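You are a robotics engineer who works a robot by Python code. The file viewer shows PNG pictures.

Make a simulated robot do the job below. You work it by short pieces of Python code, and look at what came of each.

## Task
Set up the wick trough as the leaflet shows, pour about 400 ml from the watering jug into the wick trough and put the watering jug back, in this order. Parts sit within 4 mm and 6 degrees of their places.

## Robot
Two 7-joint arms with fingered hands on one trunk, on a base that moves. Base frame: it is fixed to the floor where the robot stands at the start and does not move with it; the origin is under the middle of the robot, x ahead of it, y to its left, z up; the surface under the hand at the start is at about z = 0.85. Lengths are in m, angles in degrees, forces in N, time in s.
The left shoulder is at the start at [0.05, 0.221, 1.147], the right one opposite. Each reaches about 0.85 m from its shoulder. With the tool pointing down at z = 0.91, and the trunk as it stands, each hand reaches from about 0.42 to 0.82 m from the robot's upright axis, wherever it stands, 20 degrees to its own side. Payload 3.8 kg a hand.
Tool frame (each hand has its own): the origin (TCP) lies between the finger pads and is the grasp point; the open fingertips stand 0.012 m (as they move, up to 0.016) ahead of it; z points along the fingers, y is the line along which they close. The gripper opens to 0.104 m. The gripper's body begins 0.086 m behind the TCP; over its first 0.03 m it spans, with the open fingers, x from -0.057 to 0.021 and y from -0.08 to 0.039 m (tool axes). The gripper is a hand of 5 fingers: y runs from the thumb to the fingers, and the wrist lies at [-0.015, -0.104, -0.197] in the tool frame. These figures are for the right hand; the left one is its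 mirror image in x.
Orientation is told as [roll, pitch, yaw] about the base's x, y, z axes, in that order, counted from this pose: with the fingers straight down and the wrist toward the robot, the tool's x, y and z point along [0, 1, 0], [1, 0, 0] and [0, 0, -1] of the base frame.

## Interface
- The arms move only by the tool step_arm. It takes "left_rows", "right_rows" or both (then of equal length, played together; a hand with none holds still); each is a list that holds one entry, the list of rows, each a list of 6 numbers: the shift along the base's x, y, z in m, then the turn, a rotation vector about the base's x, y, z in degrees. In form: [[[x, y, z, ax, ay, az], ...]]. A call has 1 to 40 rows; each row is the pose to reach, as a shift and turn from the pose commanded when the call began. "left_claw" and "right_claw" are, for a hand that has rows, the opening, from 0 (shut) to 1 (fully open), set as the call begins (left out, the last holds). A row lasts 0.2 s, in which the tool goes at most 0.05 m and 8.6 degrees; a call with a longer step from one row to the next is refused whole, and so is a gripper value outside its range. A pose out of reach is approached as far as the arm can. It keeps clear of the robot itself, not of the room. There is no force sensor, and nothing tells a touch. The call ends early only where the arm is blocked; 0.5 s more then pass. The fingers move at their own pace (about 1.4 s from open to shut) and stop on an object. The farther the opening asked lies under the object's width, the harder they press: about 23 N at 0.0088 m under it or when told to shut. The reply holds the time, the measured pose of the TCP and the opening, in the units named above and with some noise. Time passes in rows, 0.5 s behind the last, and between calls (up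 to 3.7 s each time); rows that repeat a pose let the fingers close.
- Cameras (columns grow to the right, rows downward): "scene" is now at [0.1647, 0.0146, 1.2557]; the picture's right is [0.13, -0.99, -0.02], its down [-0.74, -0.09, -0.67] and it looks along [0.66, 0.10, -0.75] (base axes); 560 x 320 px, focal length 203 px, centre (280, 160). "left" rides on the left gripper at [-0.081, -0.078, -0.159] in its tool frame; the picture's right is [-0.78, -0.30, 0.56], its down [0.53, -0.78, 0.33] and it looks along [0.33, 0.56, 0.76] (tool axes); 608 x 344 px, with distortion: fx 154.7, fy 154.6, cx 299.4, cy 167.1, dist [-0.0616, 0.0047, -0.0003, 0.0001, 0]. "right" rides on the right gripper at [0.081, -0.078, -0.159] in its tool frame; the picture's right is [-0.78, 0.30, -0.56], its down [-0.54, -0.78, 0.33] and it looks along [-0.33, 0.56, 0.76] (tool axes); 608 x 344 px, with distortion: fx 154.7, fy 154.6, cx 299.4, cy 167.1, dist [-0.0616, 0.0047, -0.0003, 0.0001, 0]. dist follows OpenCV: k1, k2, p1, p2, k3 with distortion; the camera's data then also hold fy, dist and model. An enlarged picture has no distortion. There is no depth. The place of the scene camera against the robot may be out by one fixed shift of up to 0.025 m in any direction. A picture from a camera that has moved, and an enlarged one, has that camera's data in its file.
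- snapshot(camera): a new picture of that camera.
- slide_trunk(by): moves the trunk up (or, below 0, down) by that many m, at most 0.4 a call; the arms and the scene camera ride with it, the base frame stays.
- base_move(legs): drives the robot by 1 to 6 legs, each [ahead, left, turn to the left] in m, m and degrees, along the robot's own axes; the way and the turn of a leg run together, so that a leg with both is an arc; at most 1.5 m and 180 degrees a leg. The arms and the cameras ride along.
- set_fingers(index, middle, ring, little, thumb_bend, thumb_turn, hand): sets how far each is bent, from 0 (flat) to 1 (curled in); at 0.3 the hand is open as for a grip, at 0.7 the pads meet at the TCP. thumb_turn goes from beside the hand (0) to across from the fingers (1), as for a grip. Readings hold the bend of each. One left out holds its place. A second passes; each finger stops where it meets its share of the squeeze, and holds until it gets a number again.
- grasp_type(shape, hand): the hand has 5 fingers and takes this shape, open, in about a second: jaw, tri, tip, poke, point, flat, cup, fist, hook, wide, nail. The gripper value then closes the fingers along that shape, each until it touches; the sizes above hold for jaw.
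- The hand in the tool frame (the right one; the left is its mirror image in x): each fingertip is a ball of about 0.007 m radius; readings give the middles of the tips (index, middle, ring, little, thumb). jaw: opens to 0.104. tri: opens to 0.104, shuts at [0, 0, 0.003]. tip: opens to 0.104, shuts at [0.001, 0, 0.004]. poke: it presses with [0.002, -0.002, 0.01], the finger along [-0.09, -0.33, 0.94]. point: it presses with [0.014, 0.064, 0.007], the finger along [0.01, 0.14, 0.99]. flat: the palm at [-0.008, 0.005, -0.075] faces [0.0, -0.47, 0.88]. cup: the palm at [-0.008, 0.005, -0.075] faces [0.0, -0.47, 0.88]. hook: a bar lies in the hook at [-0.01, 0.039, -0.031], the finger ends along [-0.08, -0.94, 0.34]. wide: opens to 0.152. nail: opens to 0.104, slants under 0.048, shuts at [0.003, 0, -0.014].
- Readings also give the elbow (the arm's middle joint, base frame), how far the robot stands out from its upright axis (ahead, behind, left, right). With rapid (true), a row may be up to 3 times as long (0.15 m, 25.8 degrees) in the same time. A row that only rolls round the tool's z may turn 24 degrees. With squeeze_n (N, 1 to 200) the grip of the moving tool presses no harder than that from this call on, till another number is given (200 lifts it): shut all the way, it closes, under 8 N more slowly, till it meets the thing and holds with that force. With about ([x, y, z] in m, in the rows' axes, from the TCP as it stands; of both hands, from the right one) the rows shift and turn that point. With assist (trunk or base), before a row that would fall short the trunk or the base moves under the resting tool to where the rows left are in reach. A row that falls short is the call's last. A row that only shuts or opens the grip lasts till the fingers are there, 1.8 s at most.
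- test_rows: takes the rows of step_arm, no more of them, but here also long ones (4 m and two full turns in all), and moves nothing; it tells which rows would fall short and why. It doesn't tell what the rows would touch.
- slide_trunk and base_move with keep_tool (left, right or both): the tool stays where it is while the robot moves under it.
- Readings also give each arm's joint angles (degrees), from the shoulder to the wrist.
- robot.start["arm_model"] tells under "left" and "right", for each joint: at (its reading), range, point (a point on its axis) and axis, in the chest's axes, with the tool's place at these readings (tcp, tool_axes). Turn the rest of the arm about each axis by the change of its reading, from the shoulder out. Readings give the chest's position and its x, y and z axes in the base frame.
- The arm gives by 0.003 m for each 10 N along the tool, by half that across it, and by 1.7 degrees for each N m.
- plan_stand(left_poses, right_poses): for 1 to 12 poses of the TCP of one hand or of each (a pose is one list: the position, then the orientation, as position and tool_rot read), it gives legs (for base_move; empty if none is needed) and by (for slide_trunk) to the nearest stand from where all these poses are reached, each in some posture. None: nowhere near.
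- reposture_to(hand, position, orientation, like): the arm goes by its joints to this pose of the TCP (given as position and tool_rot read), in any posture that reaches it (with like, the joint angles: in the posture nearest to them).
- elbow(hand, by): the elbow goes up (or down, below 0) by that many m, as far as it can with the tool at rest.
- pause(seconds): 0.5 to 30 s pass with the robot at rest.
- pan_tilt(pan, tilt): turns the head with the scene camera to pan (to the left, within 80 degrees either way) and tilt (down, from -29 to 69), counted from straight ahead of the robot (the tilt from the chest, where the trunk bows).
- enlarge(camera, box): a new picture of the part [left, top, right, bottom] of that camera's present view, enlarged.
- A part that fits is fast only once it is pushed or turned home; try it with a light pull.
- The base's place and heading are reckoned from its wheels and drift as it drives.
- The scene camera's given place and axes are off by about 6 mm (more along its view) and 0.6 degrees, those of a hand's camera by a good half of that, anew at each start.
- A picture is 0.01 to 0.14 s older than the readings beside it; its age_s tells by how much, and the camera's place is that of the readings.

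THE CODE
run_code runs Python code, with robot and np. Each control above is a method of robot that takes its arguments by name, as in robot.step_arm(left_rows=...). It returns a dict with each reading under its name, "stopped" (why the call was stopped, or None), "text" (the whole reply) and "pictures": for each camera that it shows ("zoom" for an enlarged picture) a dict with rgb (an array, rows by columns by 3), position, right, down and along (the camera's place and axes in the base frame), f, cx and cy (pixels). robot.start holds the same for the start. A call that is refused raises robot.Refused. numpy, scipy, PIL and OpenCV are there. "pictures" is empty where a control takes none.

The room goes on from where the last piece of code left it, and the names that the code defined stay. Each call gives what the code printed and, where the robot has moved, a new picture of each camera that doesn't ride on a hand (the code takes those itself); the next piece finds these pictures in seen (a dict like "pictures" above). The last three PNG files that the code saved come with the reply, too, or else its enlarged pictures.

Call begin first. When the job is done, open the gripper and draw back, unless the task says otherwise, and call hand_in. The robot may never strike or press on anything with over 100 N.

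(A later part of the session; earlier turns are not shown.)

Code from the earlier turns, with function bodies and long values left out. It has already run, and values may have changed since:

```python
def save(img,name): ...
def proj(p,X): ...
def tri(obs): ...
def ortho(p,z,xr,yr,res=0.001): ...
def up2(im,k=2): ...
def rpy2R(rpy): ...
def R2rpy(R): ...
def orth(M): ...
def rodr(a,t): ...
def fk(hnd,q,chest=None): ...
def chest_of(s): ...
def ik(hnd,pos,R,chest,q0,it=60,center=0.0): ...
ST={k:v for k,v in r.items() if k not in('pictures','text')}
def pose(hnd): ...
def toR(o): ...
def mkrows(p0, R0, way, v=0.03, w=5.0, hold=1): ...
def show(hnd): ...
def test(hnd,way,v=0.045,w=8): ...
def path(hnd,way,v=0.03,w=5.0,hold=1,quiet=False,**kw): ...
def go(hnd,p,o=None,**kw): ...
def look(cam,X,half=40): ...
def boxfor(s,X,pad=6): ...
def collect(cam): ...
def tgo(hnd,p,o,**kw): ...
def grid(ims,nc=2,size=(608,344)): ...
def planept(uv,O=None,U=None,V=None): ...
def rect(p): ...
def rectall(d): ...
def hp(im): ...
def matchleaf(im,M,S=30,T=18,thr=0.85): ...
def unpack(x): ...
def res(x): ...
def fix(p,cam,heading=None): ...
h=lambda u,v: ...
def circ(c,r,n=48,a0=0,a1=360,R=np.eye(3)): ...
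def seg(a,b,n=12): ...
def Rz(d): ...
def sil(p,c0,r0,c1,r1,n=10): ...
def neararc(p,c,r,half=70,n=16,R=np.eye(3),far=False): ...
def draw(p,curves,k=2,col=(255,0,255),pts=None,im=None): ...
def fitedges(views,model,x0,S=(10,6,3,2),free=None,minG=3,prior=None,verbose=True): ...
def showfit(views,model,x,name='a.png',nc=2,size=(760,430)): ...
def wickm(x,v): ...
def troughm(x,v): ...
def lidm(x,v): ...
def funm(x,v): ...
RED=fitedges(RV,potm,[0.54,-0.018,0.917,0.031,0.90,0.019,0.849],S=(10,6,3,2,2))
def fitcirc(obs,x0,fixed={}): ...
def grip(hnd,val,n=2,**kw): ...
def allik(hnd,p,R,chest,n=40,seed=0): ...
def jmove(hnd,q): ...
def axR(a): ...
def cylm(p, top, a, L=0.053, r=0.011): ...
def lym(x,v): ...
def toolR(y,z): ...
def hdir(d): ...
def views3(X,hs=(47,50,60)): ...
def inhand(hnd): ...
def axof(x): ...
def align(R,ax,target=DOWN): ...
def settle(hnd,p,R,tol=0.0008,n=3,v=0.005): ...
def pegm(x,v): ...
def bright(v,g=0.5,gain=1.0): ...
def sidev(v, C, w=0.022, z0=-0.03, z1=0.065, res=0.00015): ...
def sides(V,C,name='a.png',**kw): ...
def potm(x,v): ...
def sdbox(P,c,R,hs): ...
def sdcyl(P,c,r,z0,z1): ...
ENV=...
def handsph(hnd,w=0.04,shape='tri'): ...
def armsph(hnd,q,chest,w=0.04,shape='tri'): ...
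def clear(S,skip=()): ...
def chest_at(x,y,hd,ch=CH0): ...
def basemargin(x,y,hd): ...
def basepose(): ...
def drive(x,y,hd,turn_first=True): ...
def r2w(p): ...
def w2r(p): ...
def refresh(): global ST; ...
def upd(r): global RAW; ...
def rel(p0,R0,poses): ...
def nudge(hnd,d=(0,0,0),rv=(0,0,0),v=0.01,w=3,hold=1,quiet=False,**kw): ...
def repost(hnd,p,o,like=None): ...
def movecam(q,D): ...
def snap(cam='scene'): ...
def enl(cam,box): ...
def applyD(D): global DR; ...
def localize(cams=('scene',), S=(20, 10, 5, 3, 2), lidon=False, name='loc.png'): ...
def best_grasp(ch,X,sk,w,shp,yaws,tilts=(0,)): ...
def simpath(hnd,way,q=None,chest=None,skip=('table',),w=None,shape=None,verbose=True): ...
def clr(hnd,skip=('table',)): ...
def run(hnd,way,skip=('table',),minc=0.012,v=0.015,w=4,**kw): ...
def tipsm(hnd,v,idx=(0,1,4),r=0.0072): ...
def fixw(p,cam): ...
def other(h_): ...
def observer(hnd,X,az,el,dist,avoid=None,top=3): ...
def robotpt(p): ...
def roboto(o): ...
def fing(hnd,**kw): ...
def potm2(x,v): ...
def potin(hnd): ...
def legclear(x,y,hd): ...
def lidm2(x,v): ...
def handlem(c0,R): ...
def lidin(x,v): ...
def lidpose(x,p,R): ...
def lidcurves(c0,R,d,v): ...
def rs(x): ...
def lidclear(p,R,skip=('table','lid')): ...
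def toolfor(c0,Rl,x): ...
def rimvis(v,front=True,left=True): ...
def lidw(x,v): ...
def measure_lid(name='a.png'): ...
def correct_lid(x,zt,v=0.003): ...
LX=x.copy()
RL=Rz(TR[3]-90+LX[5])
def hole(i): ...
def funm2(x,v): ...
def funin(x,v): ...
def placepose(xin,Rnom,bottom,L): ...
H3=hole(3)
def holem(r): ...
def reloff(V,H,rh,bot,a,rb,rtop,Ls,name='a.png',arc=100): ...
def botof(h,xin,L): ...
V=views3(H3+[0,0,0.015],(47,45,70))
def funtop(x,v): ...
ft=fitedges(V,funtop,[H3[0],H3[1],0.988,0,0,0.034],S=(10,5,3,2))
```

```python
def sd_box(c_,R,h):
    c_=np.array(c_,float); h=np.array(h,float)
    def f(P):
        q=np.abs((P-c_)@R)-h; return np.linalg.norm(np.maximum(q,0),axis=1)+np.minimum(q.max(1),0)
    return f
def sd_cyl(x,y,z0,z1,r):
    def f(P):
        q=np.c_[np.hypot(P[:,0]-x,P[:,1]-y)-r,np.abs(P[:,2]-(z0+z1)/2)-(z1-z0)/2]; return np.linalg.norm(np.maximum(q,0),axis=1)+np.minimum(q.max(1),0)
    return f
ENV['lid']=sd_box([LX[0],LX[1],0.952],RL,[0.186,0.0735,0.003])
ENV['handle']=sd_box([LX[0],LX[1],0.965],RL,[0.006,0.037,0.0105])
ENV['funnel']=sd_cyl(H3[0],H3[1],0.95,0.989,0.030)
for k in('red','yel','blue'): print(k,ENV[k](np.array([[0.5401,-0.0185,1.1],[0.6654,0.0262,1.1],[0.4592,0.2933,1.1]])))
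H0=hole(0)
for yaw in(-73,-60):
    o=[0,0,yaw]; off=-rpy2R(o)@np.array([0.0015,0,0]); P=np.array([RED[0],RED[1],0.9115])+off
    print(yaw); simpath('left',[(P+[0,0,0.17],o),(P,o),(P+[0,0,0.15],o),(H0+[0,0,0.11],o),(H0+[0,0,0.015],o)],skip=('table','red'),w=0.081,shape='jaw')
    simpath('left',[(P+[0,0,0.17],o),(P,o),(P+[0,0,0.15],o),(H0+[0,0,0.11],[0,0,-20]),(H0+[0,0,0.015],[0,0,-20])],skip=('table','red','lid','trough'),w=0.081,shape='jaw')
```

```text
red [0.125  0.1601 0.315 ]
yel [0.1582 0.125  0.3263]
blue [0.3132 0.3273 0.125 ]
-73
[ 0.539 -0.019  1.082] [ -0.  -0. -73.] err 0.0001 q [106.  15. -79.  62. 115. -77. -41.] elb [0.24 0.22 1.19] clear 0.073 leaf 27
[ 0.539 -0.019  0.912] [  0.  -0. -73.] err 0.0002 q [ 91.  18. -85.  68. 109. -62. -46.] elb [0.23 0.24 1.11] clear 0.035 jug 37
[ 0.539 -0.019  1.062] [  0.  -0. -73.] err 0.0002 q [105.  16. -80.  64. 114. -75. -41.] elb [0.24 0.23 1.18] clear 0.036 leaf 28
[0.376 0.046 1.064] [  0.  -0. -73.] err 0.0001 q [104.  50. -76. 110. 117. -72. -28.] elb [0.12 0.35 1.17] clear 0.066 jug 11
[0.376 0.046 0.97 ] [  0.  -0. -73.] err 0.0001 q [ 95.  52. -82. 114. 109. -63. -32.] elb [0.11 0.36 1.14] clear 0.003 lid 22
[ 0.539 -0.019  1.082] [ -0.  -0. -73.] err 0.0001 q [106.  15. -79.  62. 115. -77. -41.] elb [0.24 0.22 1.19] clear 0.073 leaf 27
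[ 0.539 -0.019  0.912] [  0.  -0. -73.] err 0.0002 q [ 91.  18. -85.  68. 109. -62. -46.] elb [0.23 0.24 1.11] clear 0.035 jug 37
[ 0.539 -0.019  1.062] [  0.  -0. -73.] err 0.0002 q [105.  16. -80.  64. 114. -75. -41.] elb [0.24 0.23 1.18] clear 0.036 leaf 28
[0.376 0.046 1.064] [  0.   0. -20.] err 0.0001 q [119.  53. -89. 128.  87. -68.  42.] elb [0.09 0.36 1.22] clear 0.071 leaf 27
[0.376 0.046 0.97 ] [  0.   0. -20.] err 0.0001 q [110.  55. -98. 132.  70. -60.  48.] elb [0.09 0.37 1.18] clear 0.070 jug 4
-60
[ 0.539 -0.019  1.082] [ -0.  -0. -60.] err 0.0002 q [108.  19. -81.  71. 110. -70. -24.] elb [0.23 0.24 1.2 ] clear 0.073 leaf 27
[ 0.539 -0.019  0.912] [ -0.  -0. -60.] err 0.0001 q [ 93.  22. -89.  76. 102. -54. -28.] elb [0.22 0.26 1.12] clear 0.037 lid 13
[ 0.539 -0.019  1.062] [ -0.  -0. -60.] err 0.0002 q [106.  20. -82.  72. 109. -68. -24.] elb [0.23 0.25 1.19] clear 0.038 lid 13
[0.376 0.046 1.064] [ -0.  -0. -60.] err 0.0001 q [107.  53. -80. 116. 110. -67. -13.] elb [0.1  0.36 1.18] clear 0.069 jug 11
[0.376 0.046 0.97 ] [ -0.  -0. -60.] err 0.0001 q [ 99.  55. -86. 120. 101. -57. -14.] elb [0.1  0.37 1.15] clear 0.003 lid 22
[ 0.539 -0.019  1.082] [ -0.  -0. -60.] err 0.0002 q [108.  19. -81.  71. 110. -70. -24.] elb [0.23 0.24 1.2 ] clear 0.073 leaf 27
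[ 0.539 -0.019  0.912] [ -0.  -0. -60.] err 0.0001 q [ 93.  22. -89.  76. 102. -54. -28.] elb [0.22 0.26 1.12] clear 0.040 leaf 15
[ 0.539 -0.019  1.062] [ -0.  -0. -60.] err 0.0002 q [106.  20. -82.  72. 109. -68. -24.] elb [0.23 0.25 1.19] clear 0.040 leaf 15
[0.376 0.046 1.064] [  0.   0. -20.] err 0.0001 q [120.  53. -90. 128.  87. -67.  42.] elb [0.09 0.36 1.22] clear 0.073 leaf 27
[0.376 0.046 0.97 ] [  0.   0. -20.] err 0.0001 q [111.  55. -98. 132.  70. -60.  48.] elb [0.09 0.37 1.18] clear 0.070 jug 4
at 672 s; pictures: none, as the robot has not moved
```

```python
o=[0,0,-66]; offL=-rpy2R(o)@np.array([0.0015,0,0]); P=np.array([RED[0],RED[1],0.9115])+offL
run('left',[(P+[0,0,0.17],o)])
upd(robot.grasp_type(shape='jaw',hand='left')); grip('left',0.78,4,squeeze_n=10)
ch=chest_of(ST); q,e=ik('left',H0+[0,0,0.015],rpy2R(o),ch,np.array(ST['left_joint angles']),60)
av=np.vstack([armsph('left',q,ch,0.08,'jaw'),armsph('left',ST['left_joint angles'],ch,0.08,'jaw')])
for az,el,d in[(-75,30,0.36),(-85,30,0.33),(-65,33,0.36),(-95,30,0.33)]:
    print(az,el,d); ob=observer('right',H0+[0,0,0.01],az,el,d,avoid=av)
```

```text
[ 0.539 -0.019  1.082] [ -0.  -0. -66.] err 0.0002 q [107.  17. -80.  67. 112. -73. -32.] elb [0.23 0.24 1.19] clear 0.070 red 11
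left [0.538, -0.0185, 1.082] [0.4, -0.2, -65.91] w 0.0381 q [106.2, 17.1, -78.8, 67.0, 111.0, -73.5, -32.0] elb [0.232, 0.237, 1.19] chest [0.0024, -0.1247, 1.1493]
clear now 0.093 red 14
left w 0.0814 bend [0.37, 0.39, 0.39, 0.39, 0.4, 0.99] tips [[-0.0057, 0.0484, 0.0046], [0.0107, 0.0469, 0.0039], [0.0271, 0.048, -0.0001], [0.0426, 0.0482, -0.0149], [-0.0004, -0.0448, 0.0025]]
-75 30 0.36
obs (array([ 0.5705, -0.1429,  1.0329]), [40, -30, 30], 0.031, 0.048, -1.29)
obs (array([ 0.4432, -0.0693,  1.0872]), [0, -45, 120], 0.072, 0.028, -0.3)
obs (array([ 0.5579, -0.1846,  0.9936]), [20, -15, 45], 0.015, 0.082, -1.23)
-85 30 0.33
obs (array([ 0.4498, -0.062 ,  1.0631]), [-20, -30, 120], 0.062, 0.043, -0.34)
obs (array([ 0.4359, -0.0556,  1.0722]), [0, -45, 105], 0.053, 0.039, -0.37)
obs (array([ 0.4434, -0.0509,  1.0986]), [-20, -45, 120], 0.079, 0.038, -0.53)
-65 33 0.36
obs (array([ 0.5604, -0.1139,  1.0128]), [40, -15, 45], 0.019, 0.028, -0.9)
obs (array([ 0.5449, -0.1577,  0.9835]), [20, 0, 75], 0.018, 0.048, -0.57)
obs (array([ 0.5615, -0.1707,  0.9835]), [20, 0, 60], 0.013, 0.07, -0.92)
-95 30 0.33
obs (array([ 0.4407, -0.0683,  1.0986]), [-20, -45, 105], 0.081, 0.059, -0.59)
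obs (array([ 0.4322, -0.0709,  1.0722]), [0, -45, 90], 0.058, 0.062, -0.45)
obs (array([ 0.3936, -0.0509,  1.0986]), [-20, -45, 120], 0.078, 0.057, -0.41)
at 678 s; pictures: scene
```

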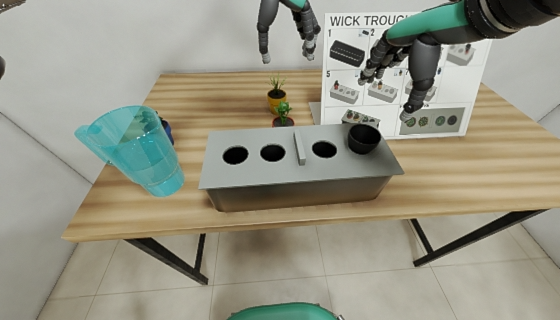

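```python
run('right',[([0.43,-0.20,1.10],[0,-30,85])])
run('left',[(P+[0,0,0.085],o)],skip=('table','red'),v=0.012); settle('left',P+[0,0,0.085],o)
X=np.array([RED[0],RED[1],0.92])
V=views3(X,(47,60,45))
x0=[RED[0],RED[1],0.9145,0.0293,0.0272,0.018]
xl=fitedges(V[1:2],potm2,x0,free=[0,1],S=(20,10,5,3,2))
xs=fitedges(V[:1],potm2,x0,free=[0,1],S=(10,5,3,2))
xa=fitedges(V[:2],potm2,xl,free=[0,1,2],S=(10,5,3,2))
showfit(V,potm2,xa)
```

```text
[ 0.43 -0.2   1.1 ] [  0. -30.  85.] err 0.0002 q [107.  95. -84. 125. 144. -51. -50.] elb [ 0.19 -0.61  1.15] clear 0.076 funnel 11
right [0.4309, -0.2012, 1.0999] [-0.2, -30.0, 84.79] w 0.0844 q [104.1, 95.3, -82.0, 125.2, 144.2, -50.4, -50.6] elb [0.188, -0.606, 1.148] chest [0.0024, -0.1245, 1.1493]
clear now 0.078 funnel 11
[ 0.539 -0.019  0.996] [  0.   0. -66.] err 0.0002 q [ 99.  20. -82.  72. 108. -66. -33.] elb [0.23 0.25 1.15] clear 0.049 leaf 27
left [0.5387, -0.0196, 0.995] [-0.1, 0.1, -65.81] w 0.0807 q [99.3, 19.7, -83.6, 72.1, 108.4, -65.1, -33.4] elb [0.228, 0.246, 1.151] chest [0.0015, -0.1252, 1.1515]
clear now 0.049 leaf 27
left [0.5386, -0.0196, 0.9967] [0.1, 0.0, -66.31] w 0.0807 q [99.3, 19.4, -83.3, 71.6, 108.7, -65.6, -34.1] elb [0.228, 0.247, 1.153] chest [0.0012, -0.1252, 1.1515]
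fit [ 0.5392 -0.0189  0.9145  0.0293  0.0272  0.018 ] n 73 med|e| 0.26
fit [ 0.5379 -0.0182  0.9145  0.0293  0.0272  0.018 ] n 48 med|e| 0.24
fit [ 0.5397 -0.019   0.9129  0.0293  0.0272  0.018 ] n 100 med|e| 0.54
at 685 s; pictures: scene, a.png
```

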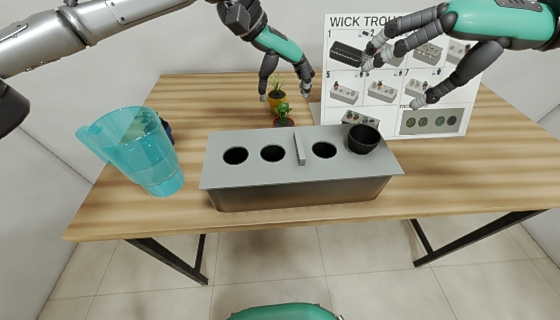

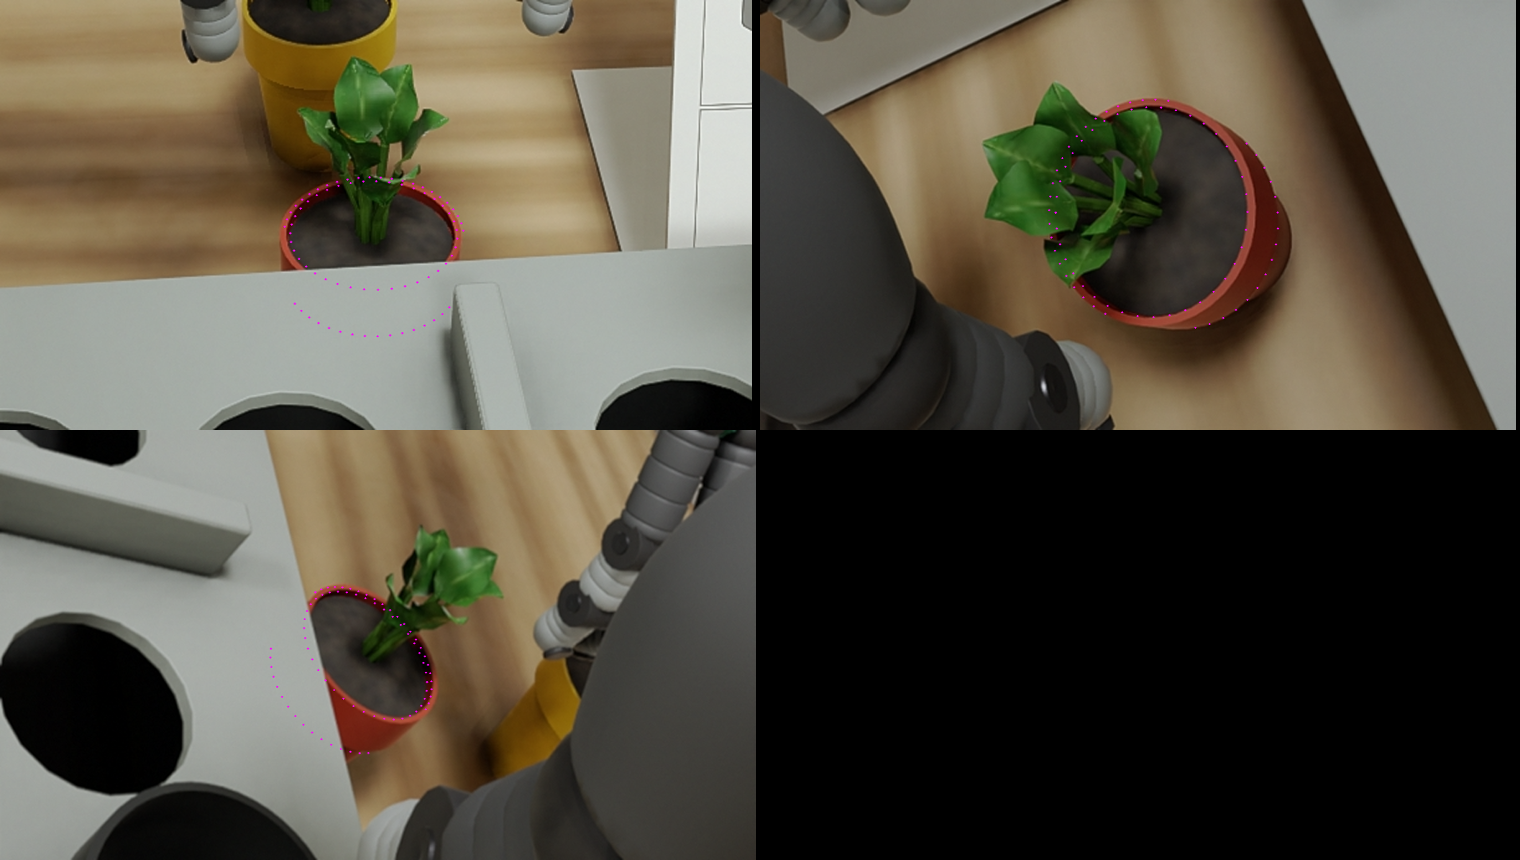

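```python
RP=np.array([0.539,-0.0187,0.9145]); P=np.array([RP[0],RP[1],0.9115])+offL
go('left',P+[0,0,0.03],o,v=0.008); settle('left',P+[0,0,0.03],o)
go('left',P,o,v=0.005); settle('left',P,o)
V=views3(X,(47,80,45))
xl=fitedges(V[1:2],potm2,[RP[0],RP[1],0.9145,0.0293,0.0272,0.018],free=[0,1],S=(10,5,3,2))
save(grid([draw(v,potm2(xl,v)+tipsm('left',v)) for v in V],2,(760,430)),'a.png')
print(pose('left')[1].T@(xl[:3]-pose('left')[0]))
```

```text
left [0.5381, -0.0194, 0.942] [-0.2, 0.2, -65.81] w 0.0807 q [93.9, 20.1, -84.6, 72.9, 105.1, -61.2, -34.8] elb [0.228, 0.251, 1.126] chest [0.0012, -0.1252, 1.1515]
left [0.5381, -0.0194, 0.942] [-0.2, 0.2, -65.81] w 0.0807 q [93.9, 20.1, -84.6, 72.9, 105.1, -61.2, -34.8] elb [0.228, 0.251, 1.126] chest [0.0012, -0.1252, 1.1515]
left [0.5391, -0.0188, 0.9125] [-0.2, -0.3, -65.81] w 0.0807 q [91.8, 20.4, -86.3, 72.8, 105.1, -58.1, -36.5] elb [0.227, 0.248, 1.115] chest [0.0013, -0.1252, 1.1497]
left [0.5366, -0.0177, 0.9116] [-0.1, 0.2, -65.81] w 0.0807 q [92.0, 20.5, -86.4, 73.2, 104.7, -58.5, -36.0] elb [0.224, 0.252, 1.115] chest [0.0013, -0.1252, 1.1497]
fit [ 0.5378 -0.0183  0.9145  0.0293  0.0272  0.018 ] n 58 med|e| 0.28
[ 0.0009  0.0011 -0.0029]
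at 691 s; pictures: scene, a.png
```

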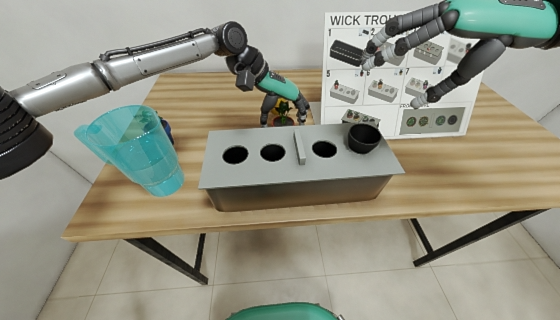

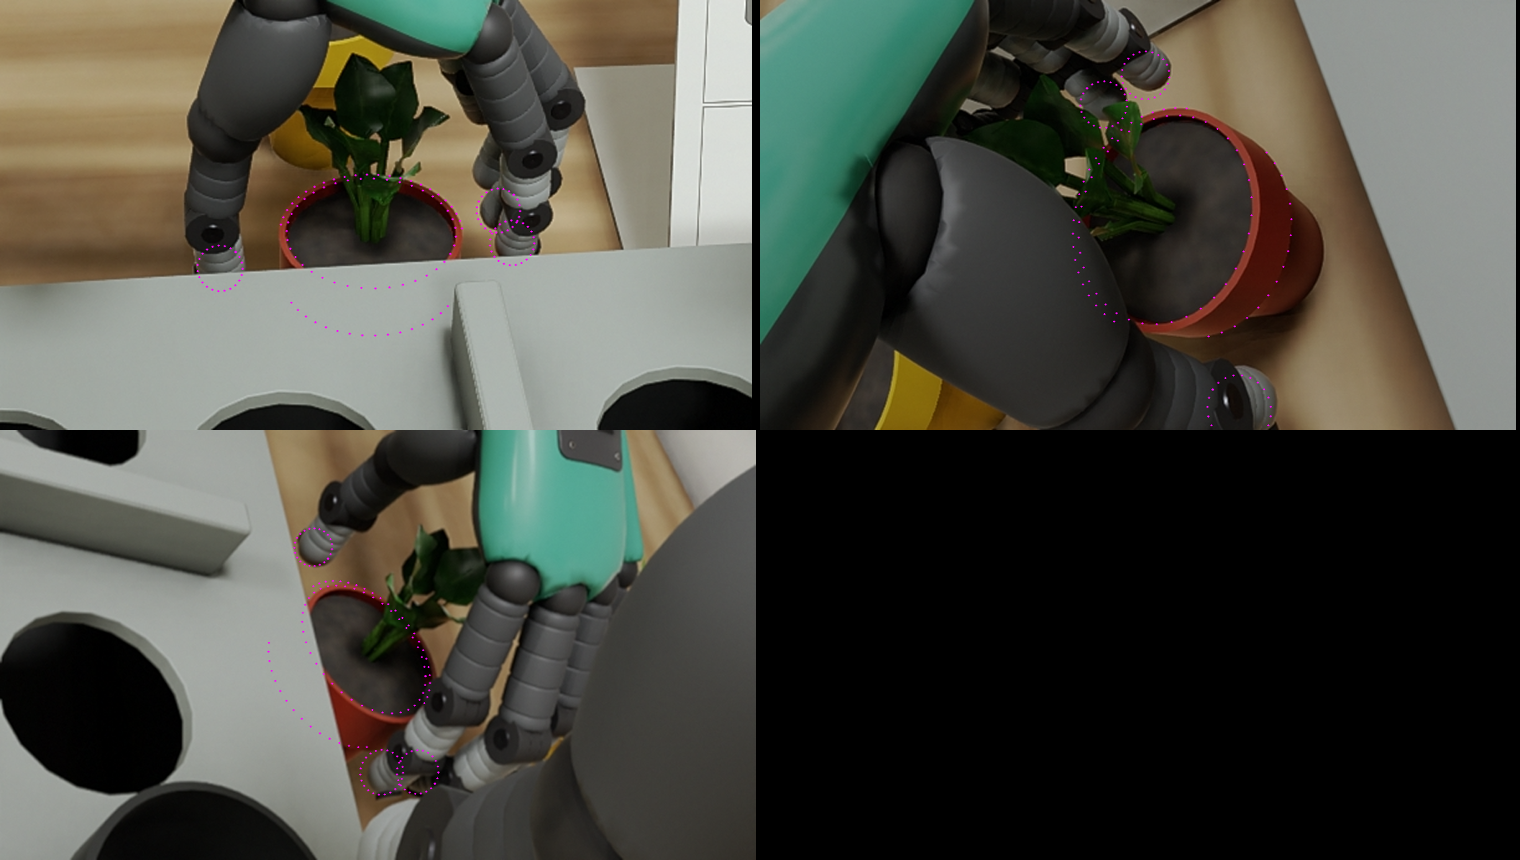

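```python
fing('left',index=0.56,middle=0.56,thumb_bend=0.54)
show('left')
V=views3(X,(47,80,45))
pi_=fitedges(V[1:2],potin('left'),[0.001,0.001,-0.003,0,0],free=[0,1,3,4],S=(20,10,5,3,2))
save(grid([draw(v,potin('left')(pi_,v)+tipsm('left',v)) for v in V],2,(760,430)),'a.png')
```

```text
left fingers w 0.0536 bend [0.49, 0.49, 0.39, 0.39, 0.47, 0.98] tips [[-0.0069, 0.0342, 0.0049], [0.0109, 0.0356, 0.0041], [0.0271, 0.048, -0.0001], [0.0426, 0.0482, -0.0149], [-0.0033, -0.0349, 0.0036]]
left [0.5366, -0.0178, 0.9114] [-0.2, 0.2, -65.81] w 0.0536 q [92.0, 20.5, -86.4, 73.2, 104.7, -58.4, -36.0] elb [0.224, 0.252, 1.115] chest [0.0013, -0.1252, 1.1497]
fit [-0.0011 -0.0008 -0.003   1.3743  1.3298] n 57 med|e| 0.54
at 693 s; pictures: scene, a.png
```

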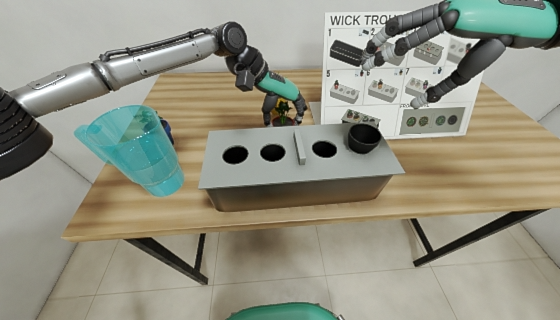

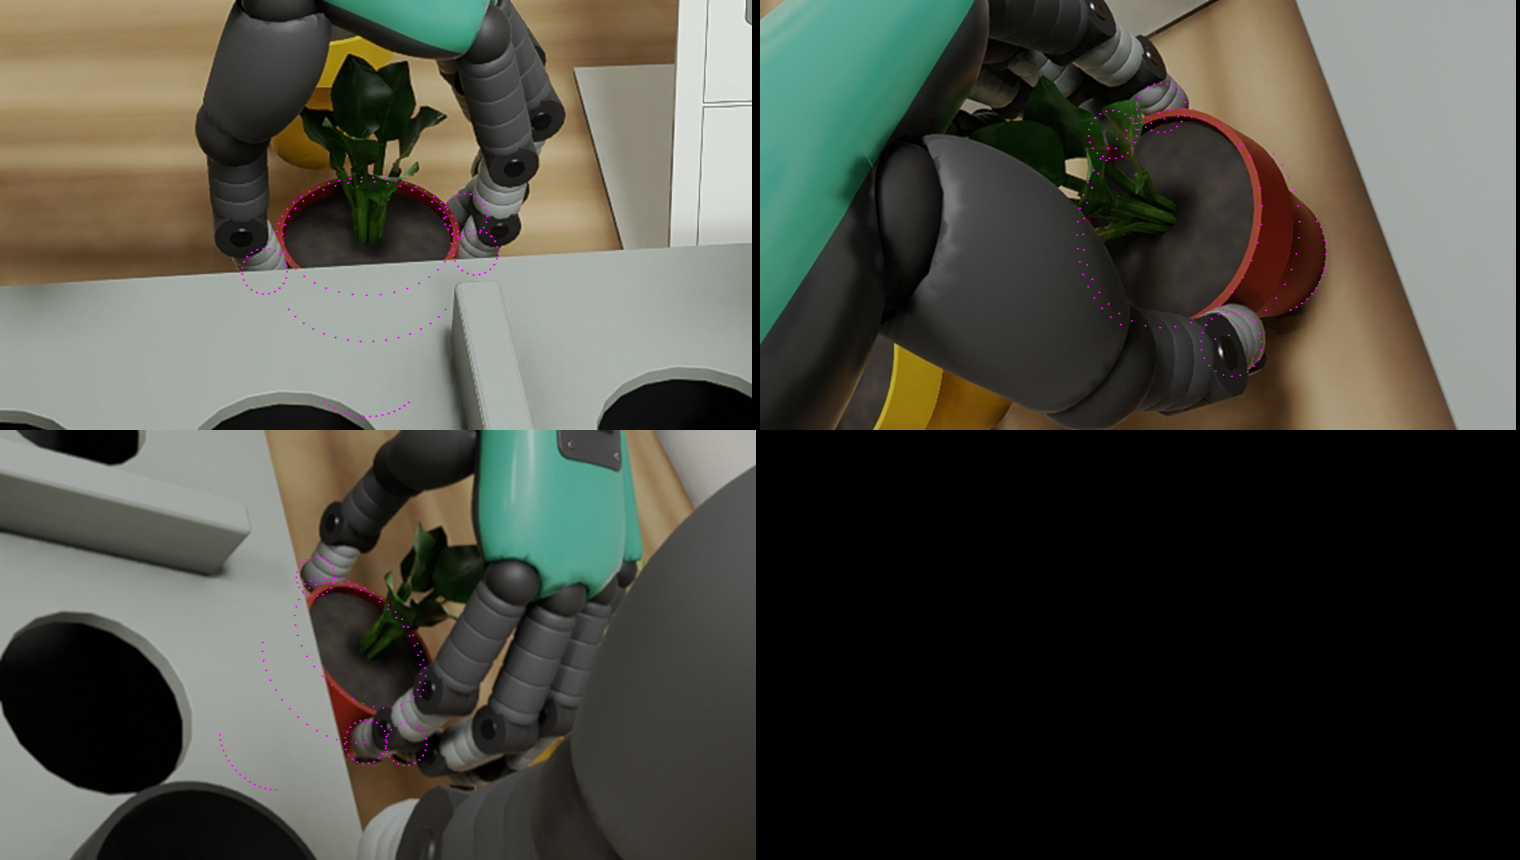

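```python
nudge('left',[0,0,0.02],v=0.004,hold=1); print(ST['left_fingertips'])
s1=look('left',pose('left')[0],80)
nudge('left',[0,0,0.12],v=0.012,hold=2); print(ST['left_fingertips'])
X=pose('left')[0]+[0,0,-0.025]
V=views3(X,(47,80,60))
pi_=fitedges(V,potin('left'),[0.001,0,-0.003,0,0],S=(20,10,5,3,2))
save(grid([draw(v,potin('left')(pi_,v)) for v in V]+[s1['rgb']],2,(760,430)),'a.png')
```

```text
left [0.5372, -0.0189, 0.933] [-0.1, 0.2, -65.81] w 0.0536 q [93.5, 20.4, -85.2, 73.3, 105.1, -60.4, -35.0] elb [0.227, 0.253, 1.123] chest [0.0013, -0.1253, 1.1497]
[[-0.0063, 0.0344, 0.005], [0.0109, 0.0356, 0.0041], [0.0271, 0.048, -0.0001], [0.0426, 0.0482, -0.0149], [-0.0021, -0.0336, 0.004]]
left [0.5343, -0.0164, 1.0513] [-0.2, 0.2, -65.81] w 0.0536 q [103.7, 19.0, -80.8, 70.4, 110.3, -70.5, -31.8] elb [0.227, 0.243, 1.181] chest [0.0006, -0.1252, 1.152]
[[-0.0063, 0.0344, 0.005], [0.0109, 0.0356, 0.0041], [0.0271, 0.048, -0.0001], [0.0426, 0.0482, -0.0149], [-0.0021, -0.0336, 0.004]]
fit [ 0.0026  0.0014 -0.0012 -0.4538  1.0784] n 191 med|e| 0.77
at 697 s; pictures: scene, a.png
```

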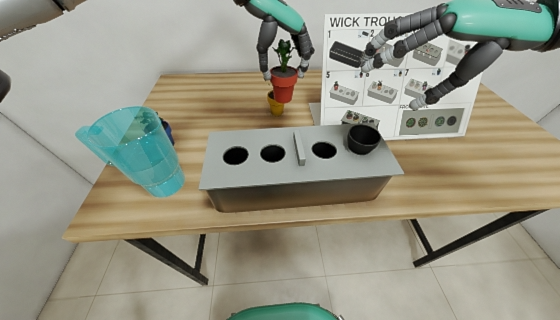

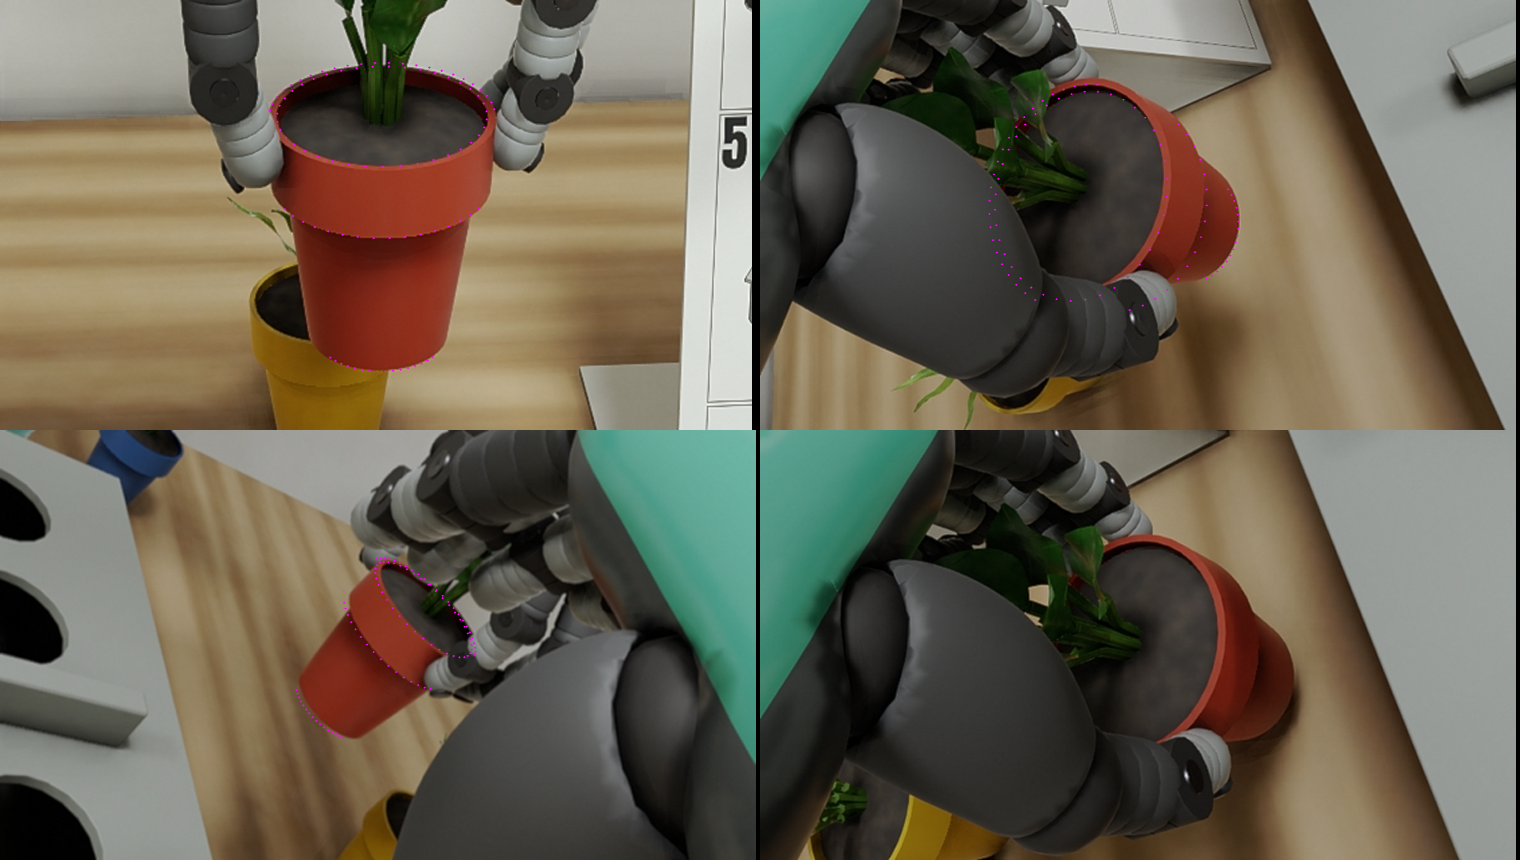

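```python
ENV.pop('red',None)
p,R=placepose(pi_,[0,0,-60],H0+[0,0,0.035],0.0645)
run('left',[(p,R)],v=0.012)
p,R=placepose(pi_,[0,0,-60],H0+[0,0,0.008],0.0645)
go('left',p,R,v=0.006); settle('left',p,R)
V=views3(H0+[0,0,0.025],(47,70,45))
pi_=fitedges(V,potin('left'),pi_,S=(10,5,3,2))
bot,a=botof('left',pi_,0.0645); print(bot-H0,a)
o_=reloff(V,H0,0.0255,bot,a,0.019,0.0225,0.032)
sides(V,H0,'b.png',w=0.034,z0=-0.03,z1=0.06)
```

```text
[0.373 0.046 1.053] [  0.   1. -60.] err 0.0001 q [105.  53. -80. 117. 108. -67. -12.] elb [0.1  0.36 1.18] clear 0.073 jug 12
left [0.3765, 0.044, 1.0538] [0.6, 1.3, -60.41] w 0.0536 q [106.3, 52.1, -80.2, 116.0, 108.6, -67.1, -12.5] elb [0.106, 0.361, 1.18] chest [0.0012, -0.1242, 1.1507]
clear now 0.075 jug 12
left [0.3719, 0.0466, 1.0255] [0.4, 0.8, -60.01] w 0.0536 q [103.1, 54.4, -81.4, 118.9, 105.6, -64.0, -12.4] elb [0.098, 0.364, 1.166] chest [0.0012, -0.1243, 1.1507]
left [0.3735, 0.0468, 1.026] [0.4, 1.2, -60.11] w 0.0536 q [103.2, 53.8, -81.4, 118.4, 105.4, -64.5, -12.3] elb [0.1, 0.362, 1.167] chest [0.0012, -0.1243, 1.1507]
fit [ 0.0009 -0.0004 -0.0016  0.5358  1.6645] n 161 med|e| 0.92
[-0.0009  0.0013  0.0087] [ 0.0182  0.0011 -0.9998]
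e [ 0.5  -0.87] lat mm -2.4 depth mm -2.47 hole [0.2 0.3]
e [-0.21 -0.98] lat mm -1.15 depth mm -4.32 hole [ 2.8 -1.2]
e [ 1.  -0.1] lat mm -2.61 depth mm -0.82 hole [2.1 2.2]
offset mm [-2.37  1.57]
right dirs [array([ 0.4952, -0.8688]), array([-0.2148, -0.9767]), array([ 0.9952, -0.098 ])]
at 704 s; pictures: scene, a.png
```

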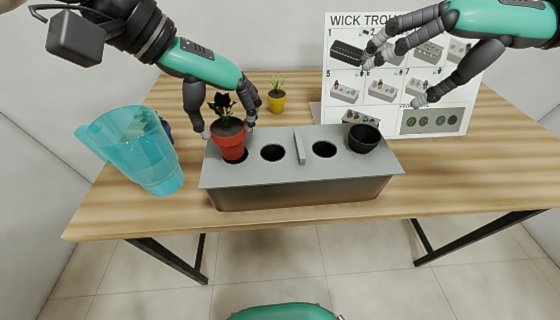

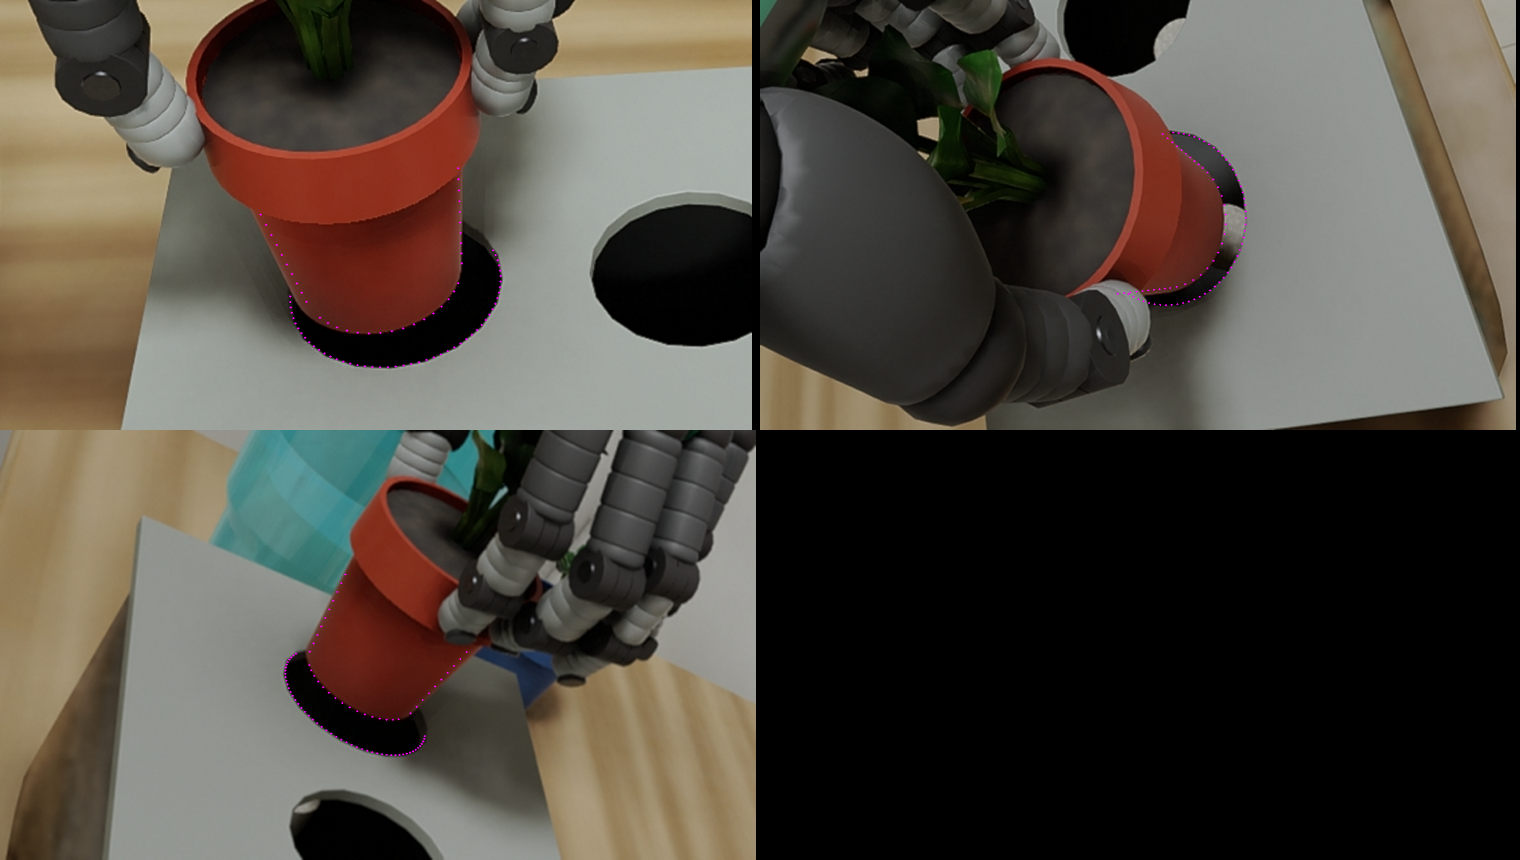

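```python
nudge('left',[0.0028,-0.0017,-0.004],v=0.003,hold=1)
nudge('left',[0,0,-0.028],v=0.004,hold=2)
V=views3(H0+[0,0,0.015],(47,70,45))
_=sides([V[0],V[2]],H0,'b.png',w=0.036,z0=-0.03,z1=0.05)
print(ST['left_fingertips'])
```

```text
left [0.3753, 0.0454, 1.0207] [0.4, 1.2, -60.01] w 0.0536 q [102.8, 53.3, -81.7, 118.1, 104.9, -64.1, -12.3] elb [0.103, 0.368, 1.166] chest [0.0011, -0.1243, 1.1507]
left [0.3733, 0.0452, 0.9933] [0.4, 1.2, -60.01] w 0.0536 q [100.5, 54.2, -84.4, 119.3, 102.0, -60.8, -12.9] elb [0.099, 0.364, 1.156] chest [0.0016, -0.1258, 1.1509]
right dirs [array([ 0.4942, -0.8693]), array([ 0.9952, -0.0983])]
[[-0.0063, 0.0344, 0.005], [0.0109, 0.0356, 0.0041], [0.0271, 0.048, -0.0001], [0.0426, 0.0482, -0.0149], [-0.0021, -0.0336, 0.004]]
at 706 s; pictures: scene, b.png
```

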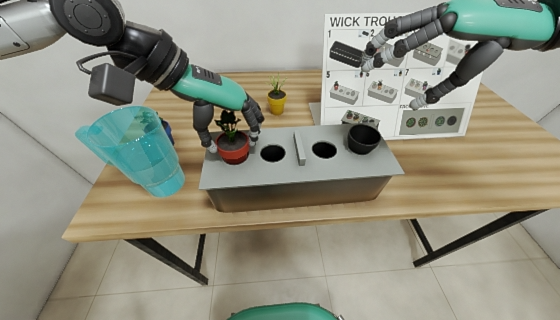

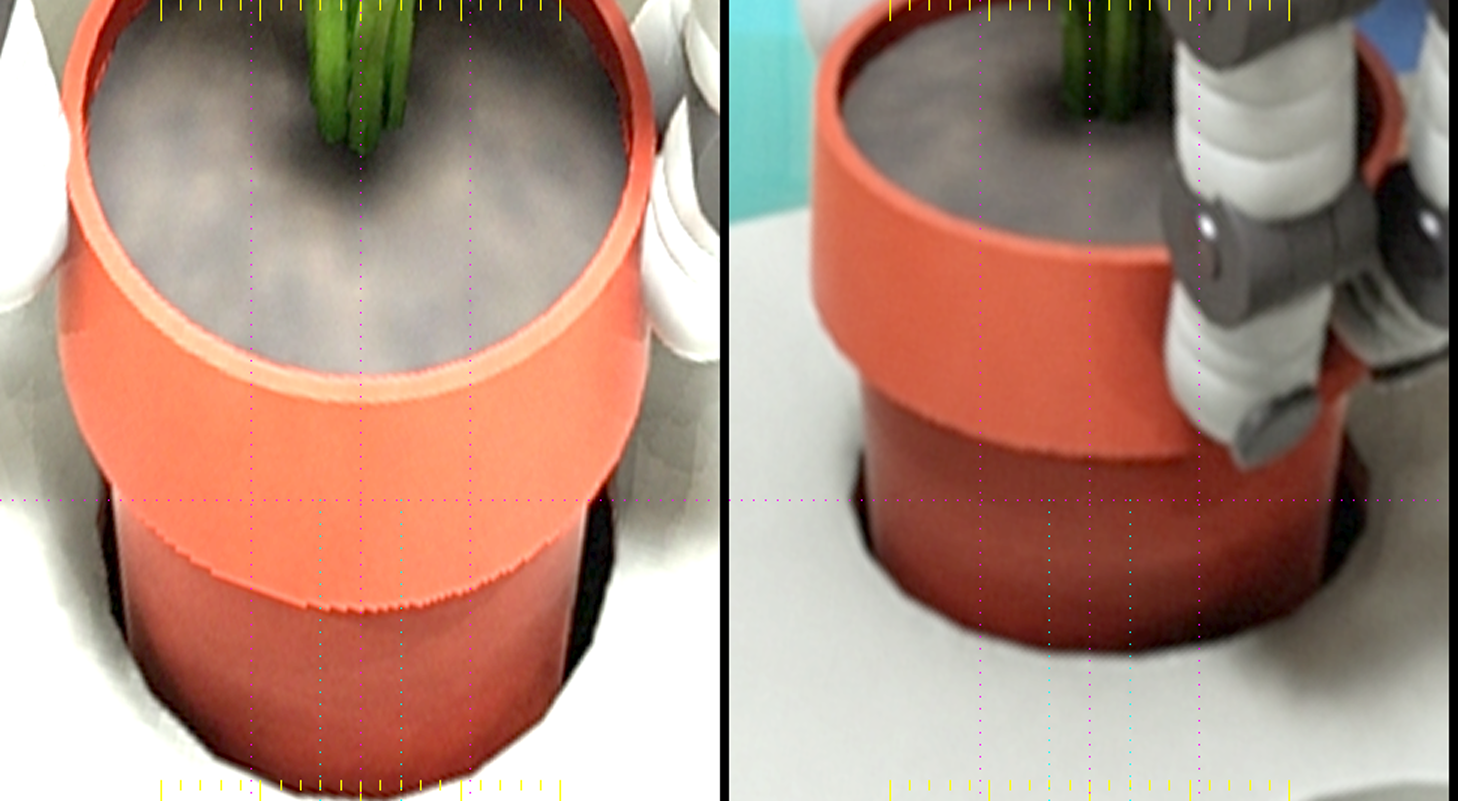

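```python
nudge('left',[0.0009,-0.0003,-0.018],v=0.003,hold=2)
V=views3(H0+[0,0,0.012],(47,70,45))
_=sides([V[0],V[2]],H0,'a.png',w=0.036,z0=-0.04,z1=0.04)
for i in range(2):
    nudge('left',[0,0.0,-0.003],v=0.0015,hold=2); print(ST['left_fingertips'])
V=views3(H0+[0,0,0.012],(47,70,45))
_=sides([V[0],V[2]],H0,'b.png',w=0.036,z0=-0.04,z1=0.04)
```

```text
left [0.3775, 0.045, 0.9742] [0.4, 1.2, -60.01] w 0.0536 q [98.6, 54.1, -85.5, 119.3, 99.9, -59.1, -13.3] elb [0.101, 0.364, 1.152] chest [0.0016, -0.1258, 1.1509]
right dirs [array([ 0.4946, -0.8691]), array([ 0.9952, -0.0983])]
left [0.3757, 0.0444, 0.9725] [0.5, 1.2, -59.91] w 0.0536 q [98.2, 54.1, -85.6, 119.4, 99.5, -58.7, -13.3] elb [0.099, 0.364, 1.149] chest [0.0014, -0.1259, 1.1509]
[[-0.0063, 0.0344, 0.005], [0.0109, 0.0356, 0.0041], [0.0271, 0.048, -0.0001], [0.0426, 0.0482, -0.0149], [-0.0021, -0.0336, 0.004]]
left [0.3766, 0.046, 0.9707] [0.6, 1.2, -59.91] w 0.0536 q [98.0, 54.2, -85.7, 119.4, 99.3, -58.6, -13.3] elb [0.097, 0.364, 1.149] chest [0.0012, -0.126, 1.151]
[[-0.0063, 0.0344, 0.005], [0.0109, 0.0356, 0.0041], [0.0271, 0.048, -0.0001], [0.0426, 0.0482, -0.0149], [-0.0021, -0.0336, 0.004]]
right dirs [array([ 0.4941, -0.8694]), array([ 0.9951, -0.0993])]
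at 710 s; pictures: scene, a.png, b.png
```

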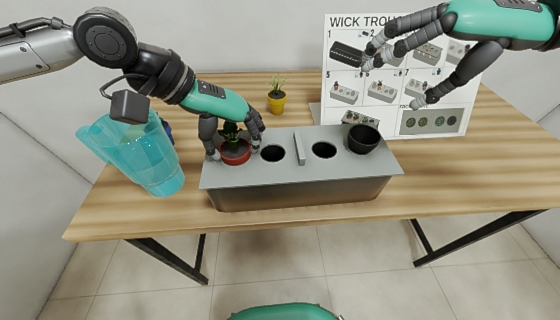

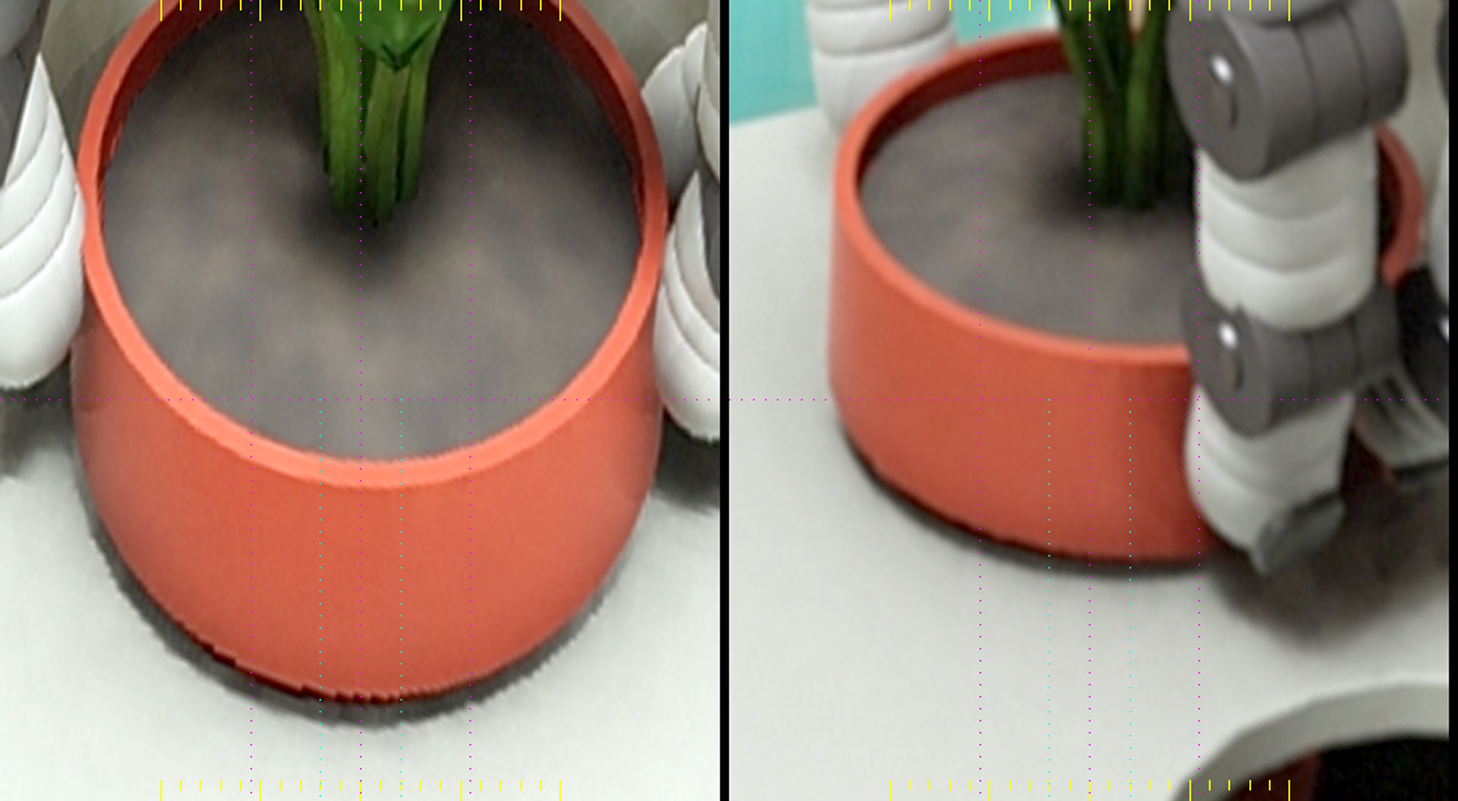

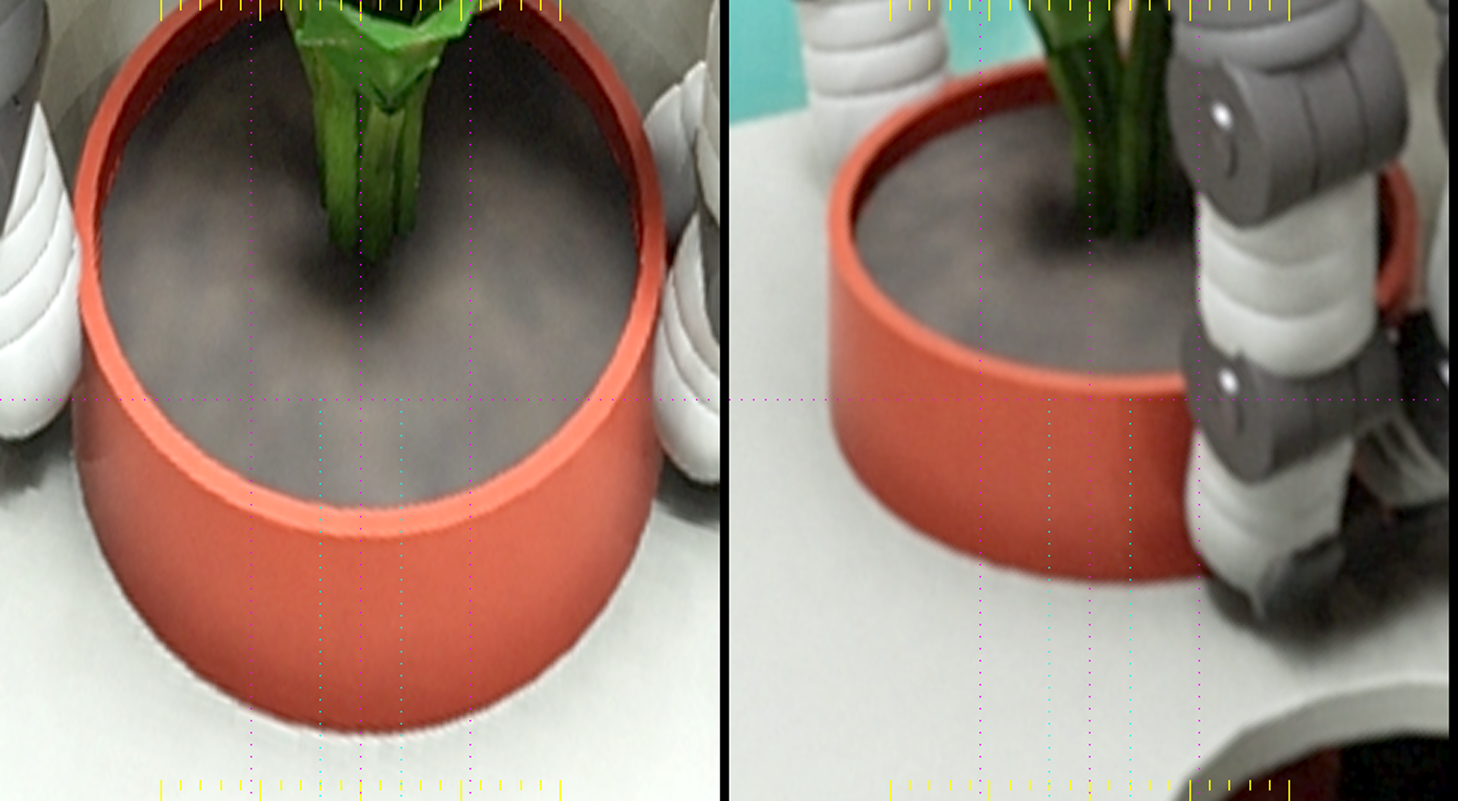

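```python
nudge('left',[-0.0007,0.0004,0.001],v=0.0015,hold=1)
fing('left',index=0.38,middle=0.38,thumb_bend=0.37)
nudge('left',[0,0.0,0.03],v=0.005,hold=0)
nudge('left',[0,0.0,0.08],v=0.010,hold=1)
V=views3(H0+[0,0,0.02],(47,60,45))
def pottop(x,v):
    a=-axof(x); c_=np.array(x[:3]); A=axR(a)
    return [neararc(v,c_,0.0293,85,24,R=A,far=True),circ(c_,0.0272,40,R=A),neararc(v,c_+a*0.018,0.0293,60,R=A)]
pt=fitedges(V,pottop,[H0[0],H0[1],0.9725,0,0],S=(10,5,3,2)); print(pt[:3]-H0)
showfit(V,pottop,pt)
ENV['red']=sd_cyl(H0[0],H0[1],0.95,1.035,0.030)
```

```text
left [0.3762, 0.0459, 0.9707] [0.6, 1.2, -59.91] w 0.0536 q [98.1, 54.3, -85.7, 119.6, 99.2, -58.5, -13.2] elb [0.097, 0.364, 1.149] chest [0.0015, -0.1259, 1.1509]
left fingers w 0.0837 bend [0.38, 0.38, 0.39, 0.39, 0.36, 0.99] tips [[-0.0059, 0.0496, 0.0052], [0.0114, 0.0481, 0.0041], [0.0271, 0.048, -0.0001], [0.0426, 0.0482, -0.0149], [0.0016, -0.0505, 0.0033]]
left [0.3746, 0.045, 1.0011] [0.5, 1.2, -59.91] w 0.0838 q [100.2, 53.9, -82.9, 119.0, 102.3, -62.0, -12.8] elb [0.101, 0.364, 1.157] chest [0.0016, -0.1258, 1.1509]
left [0.3751, 0.0443, 1.0797] [0.5, 1.3, -59.91] w 0.0838 q [108.1, 51.1, -77.8, 114.2, 110.6, -70.2, -11.5] elb [0.112, 0.357, 1.184] chest [0.0019, -0.1245, 1.1501]
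fit [ 0.3779  0.0463  0.9726 -0.7879 -0.2171] n 177 med|e| 0.51
[0.0018 0.0001 0.0181]
at 715 s; pictures: scene, a.png
```

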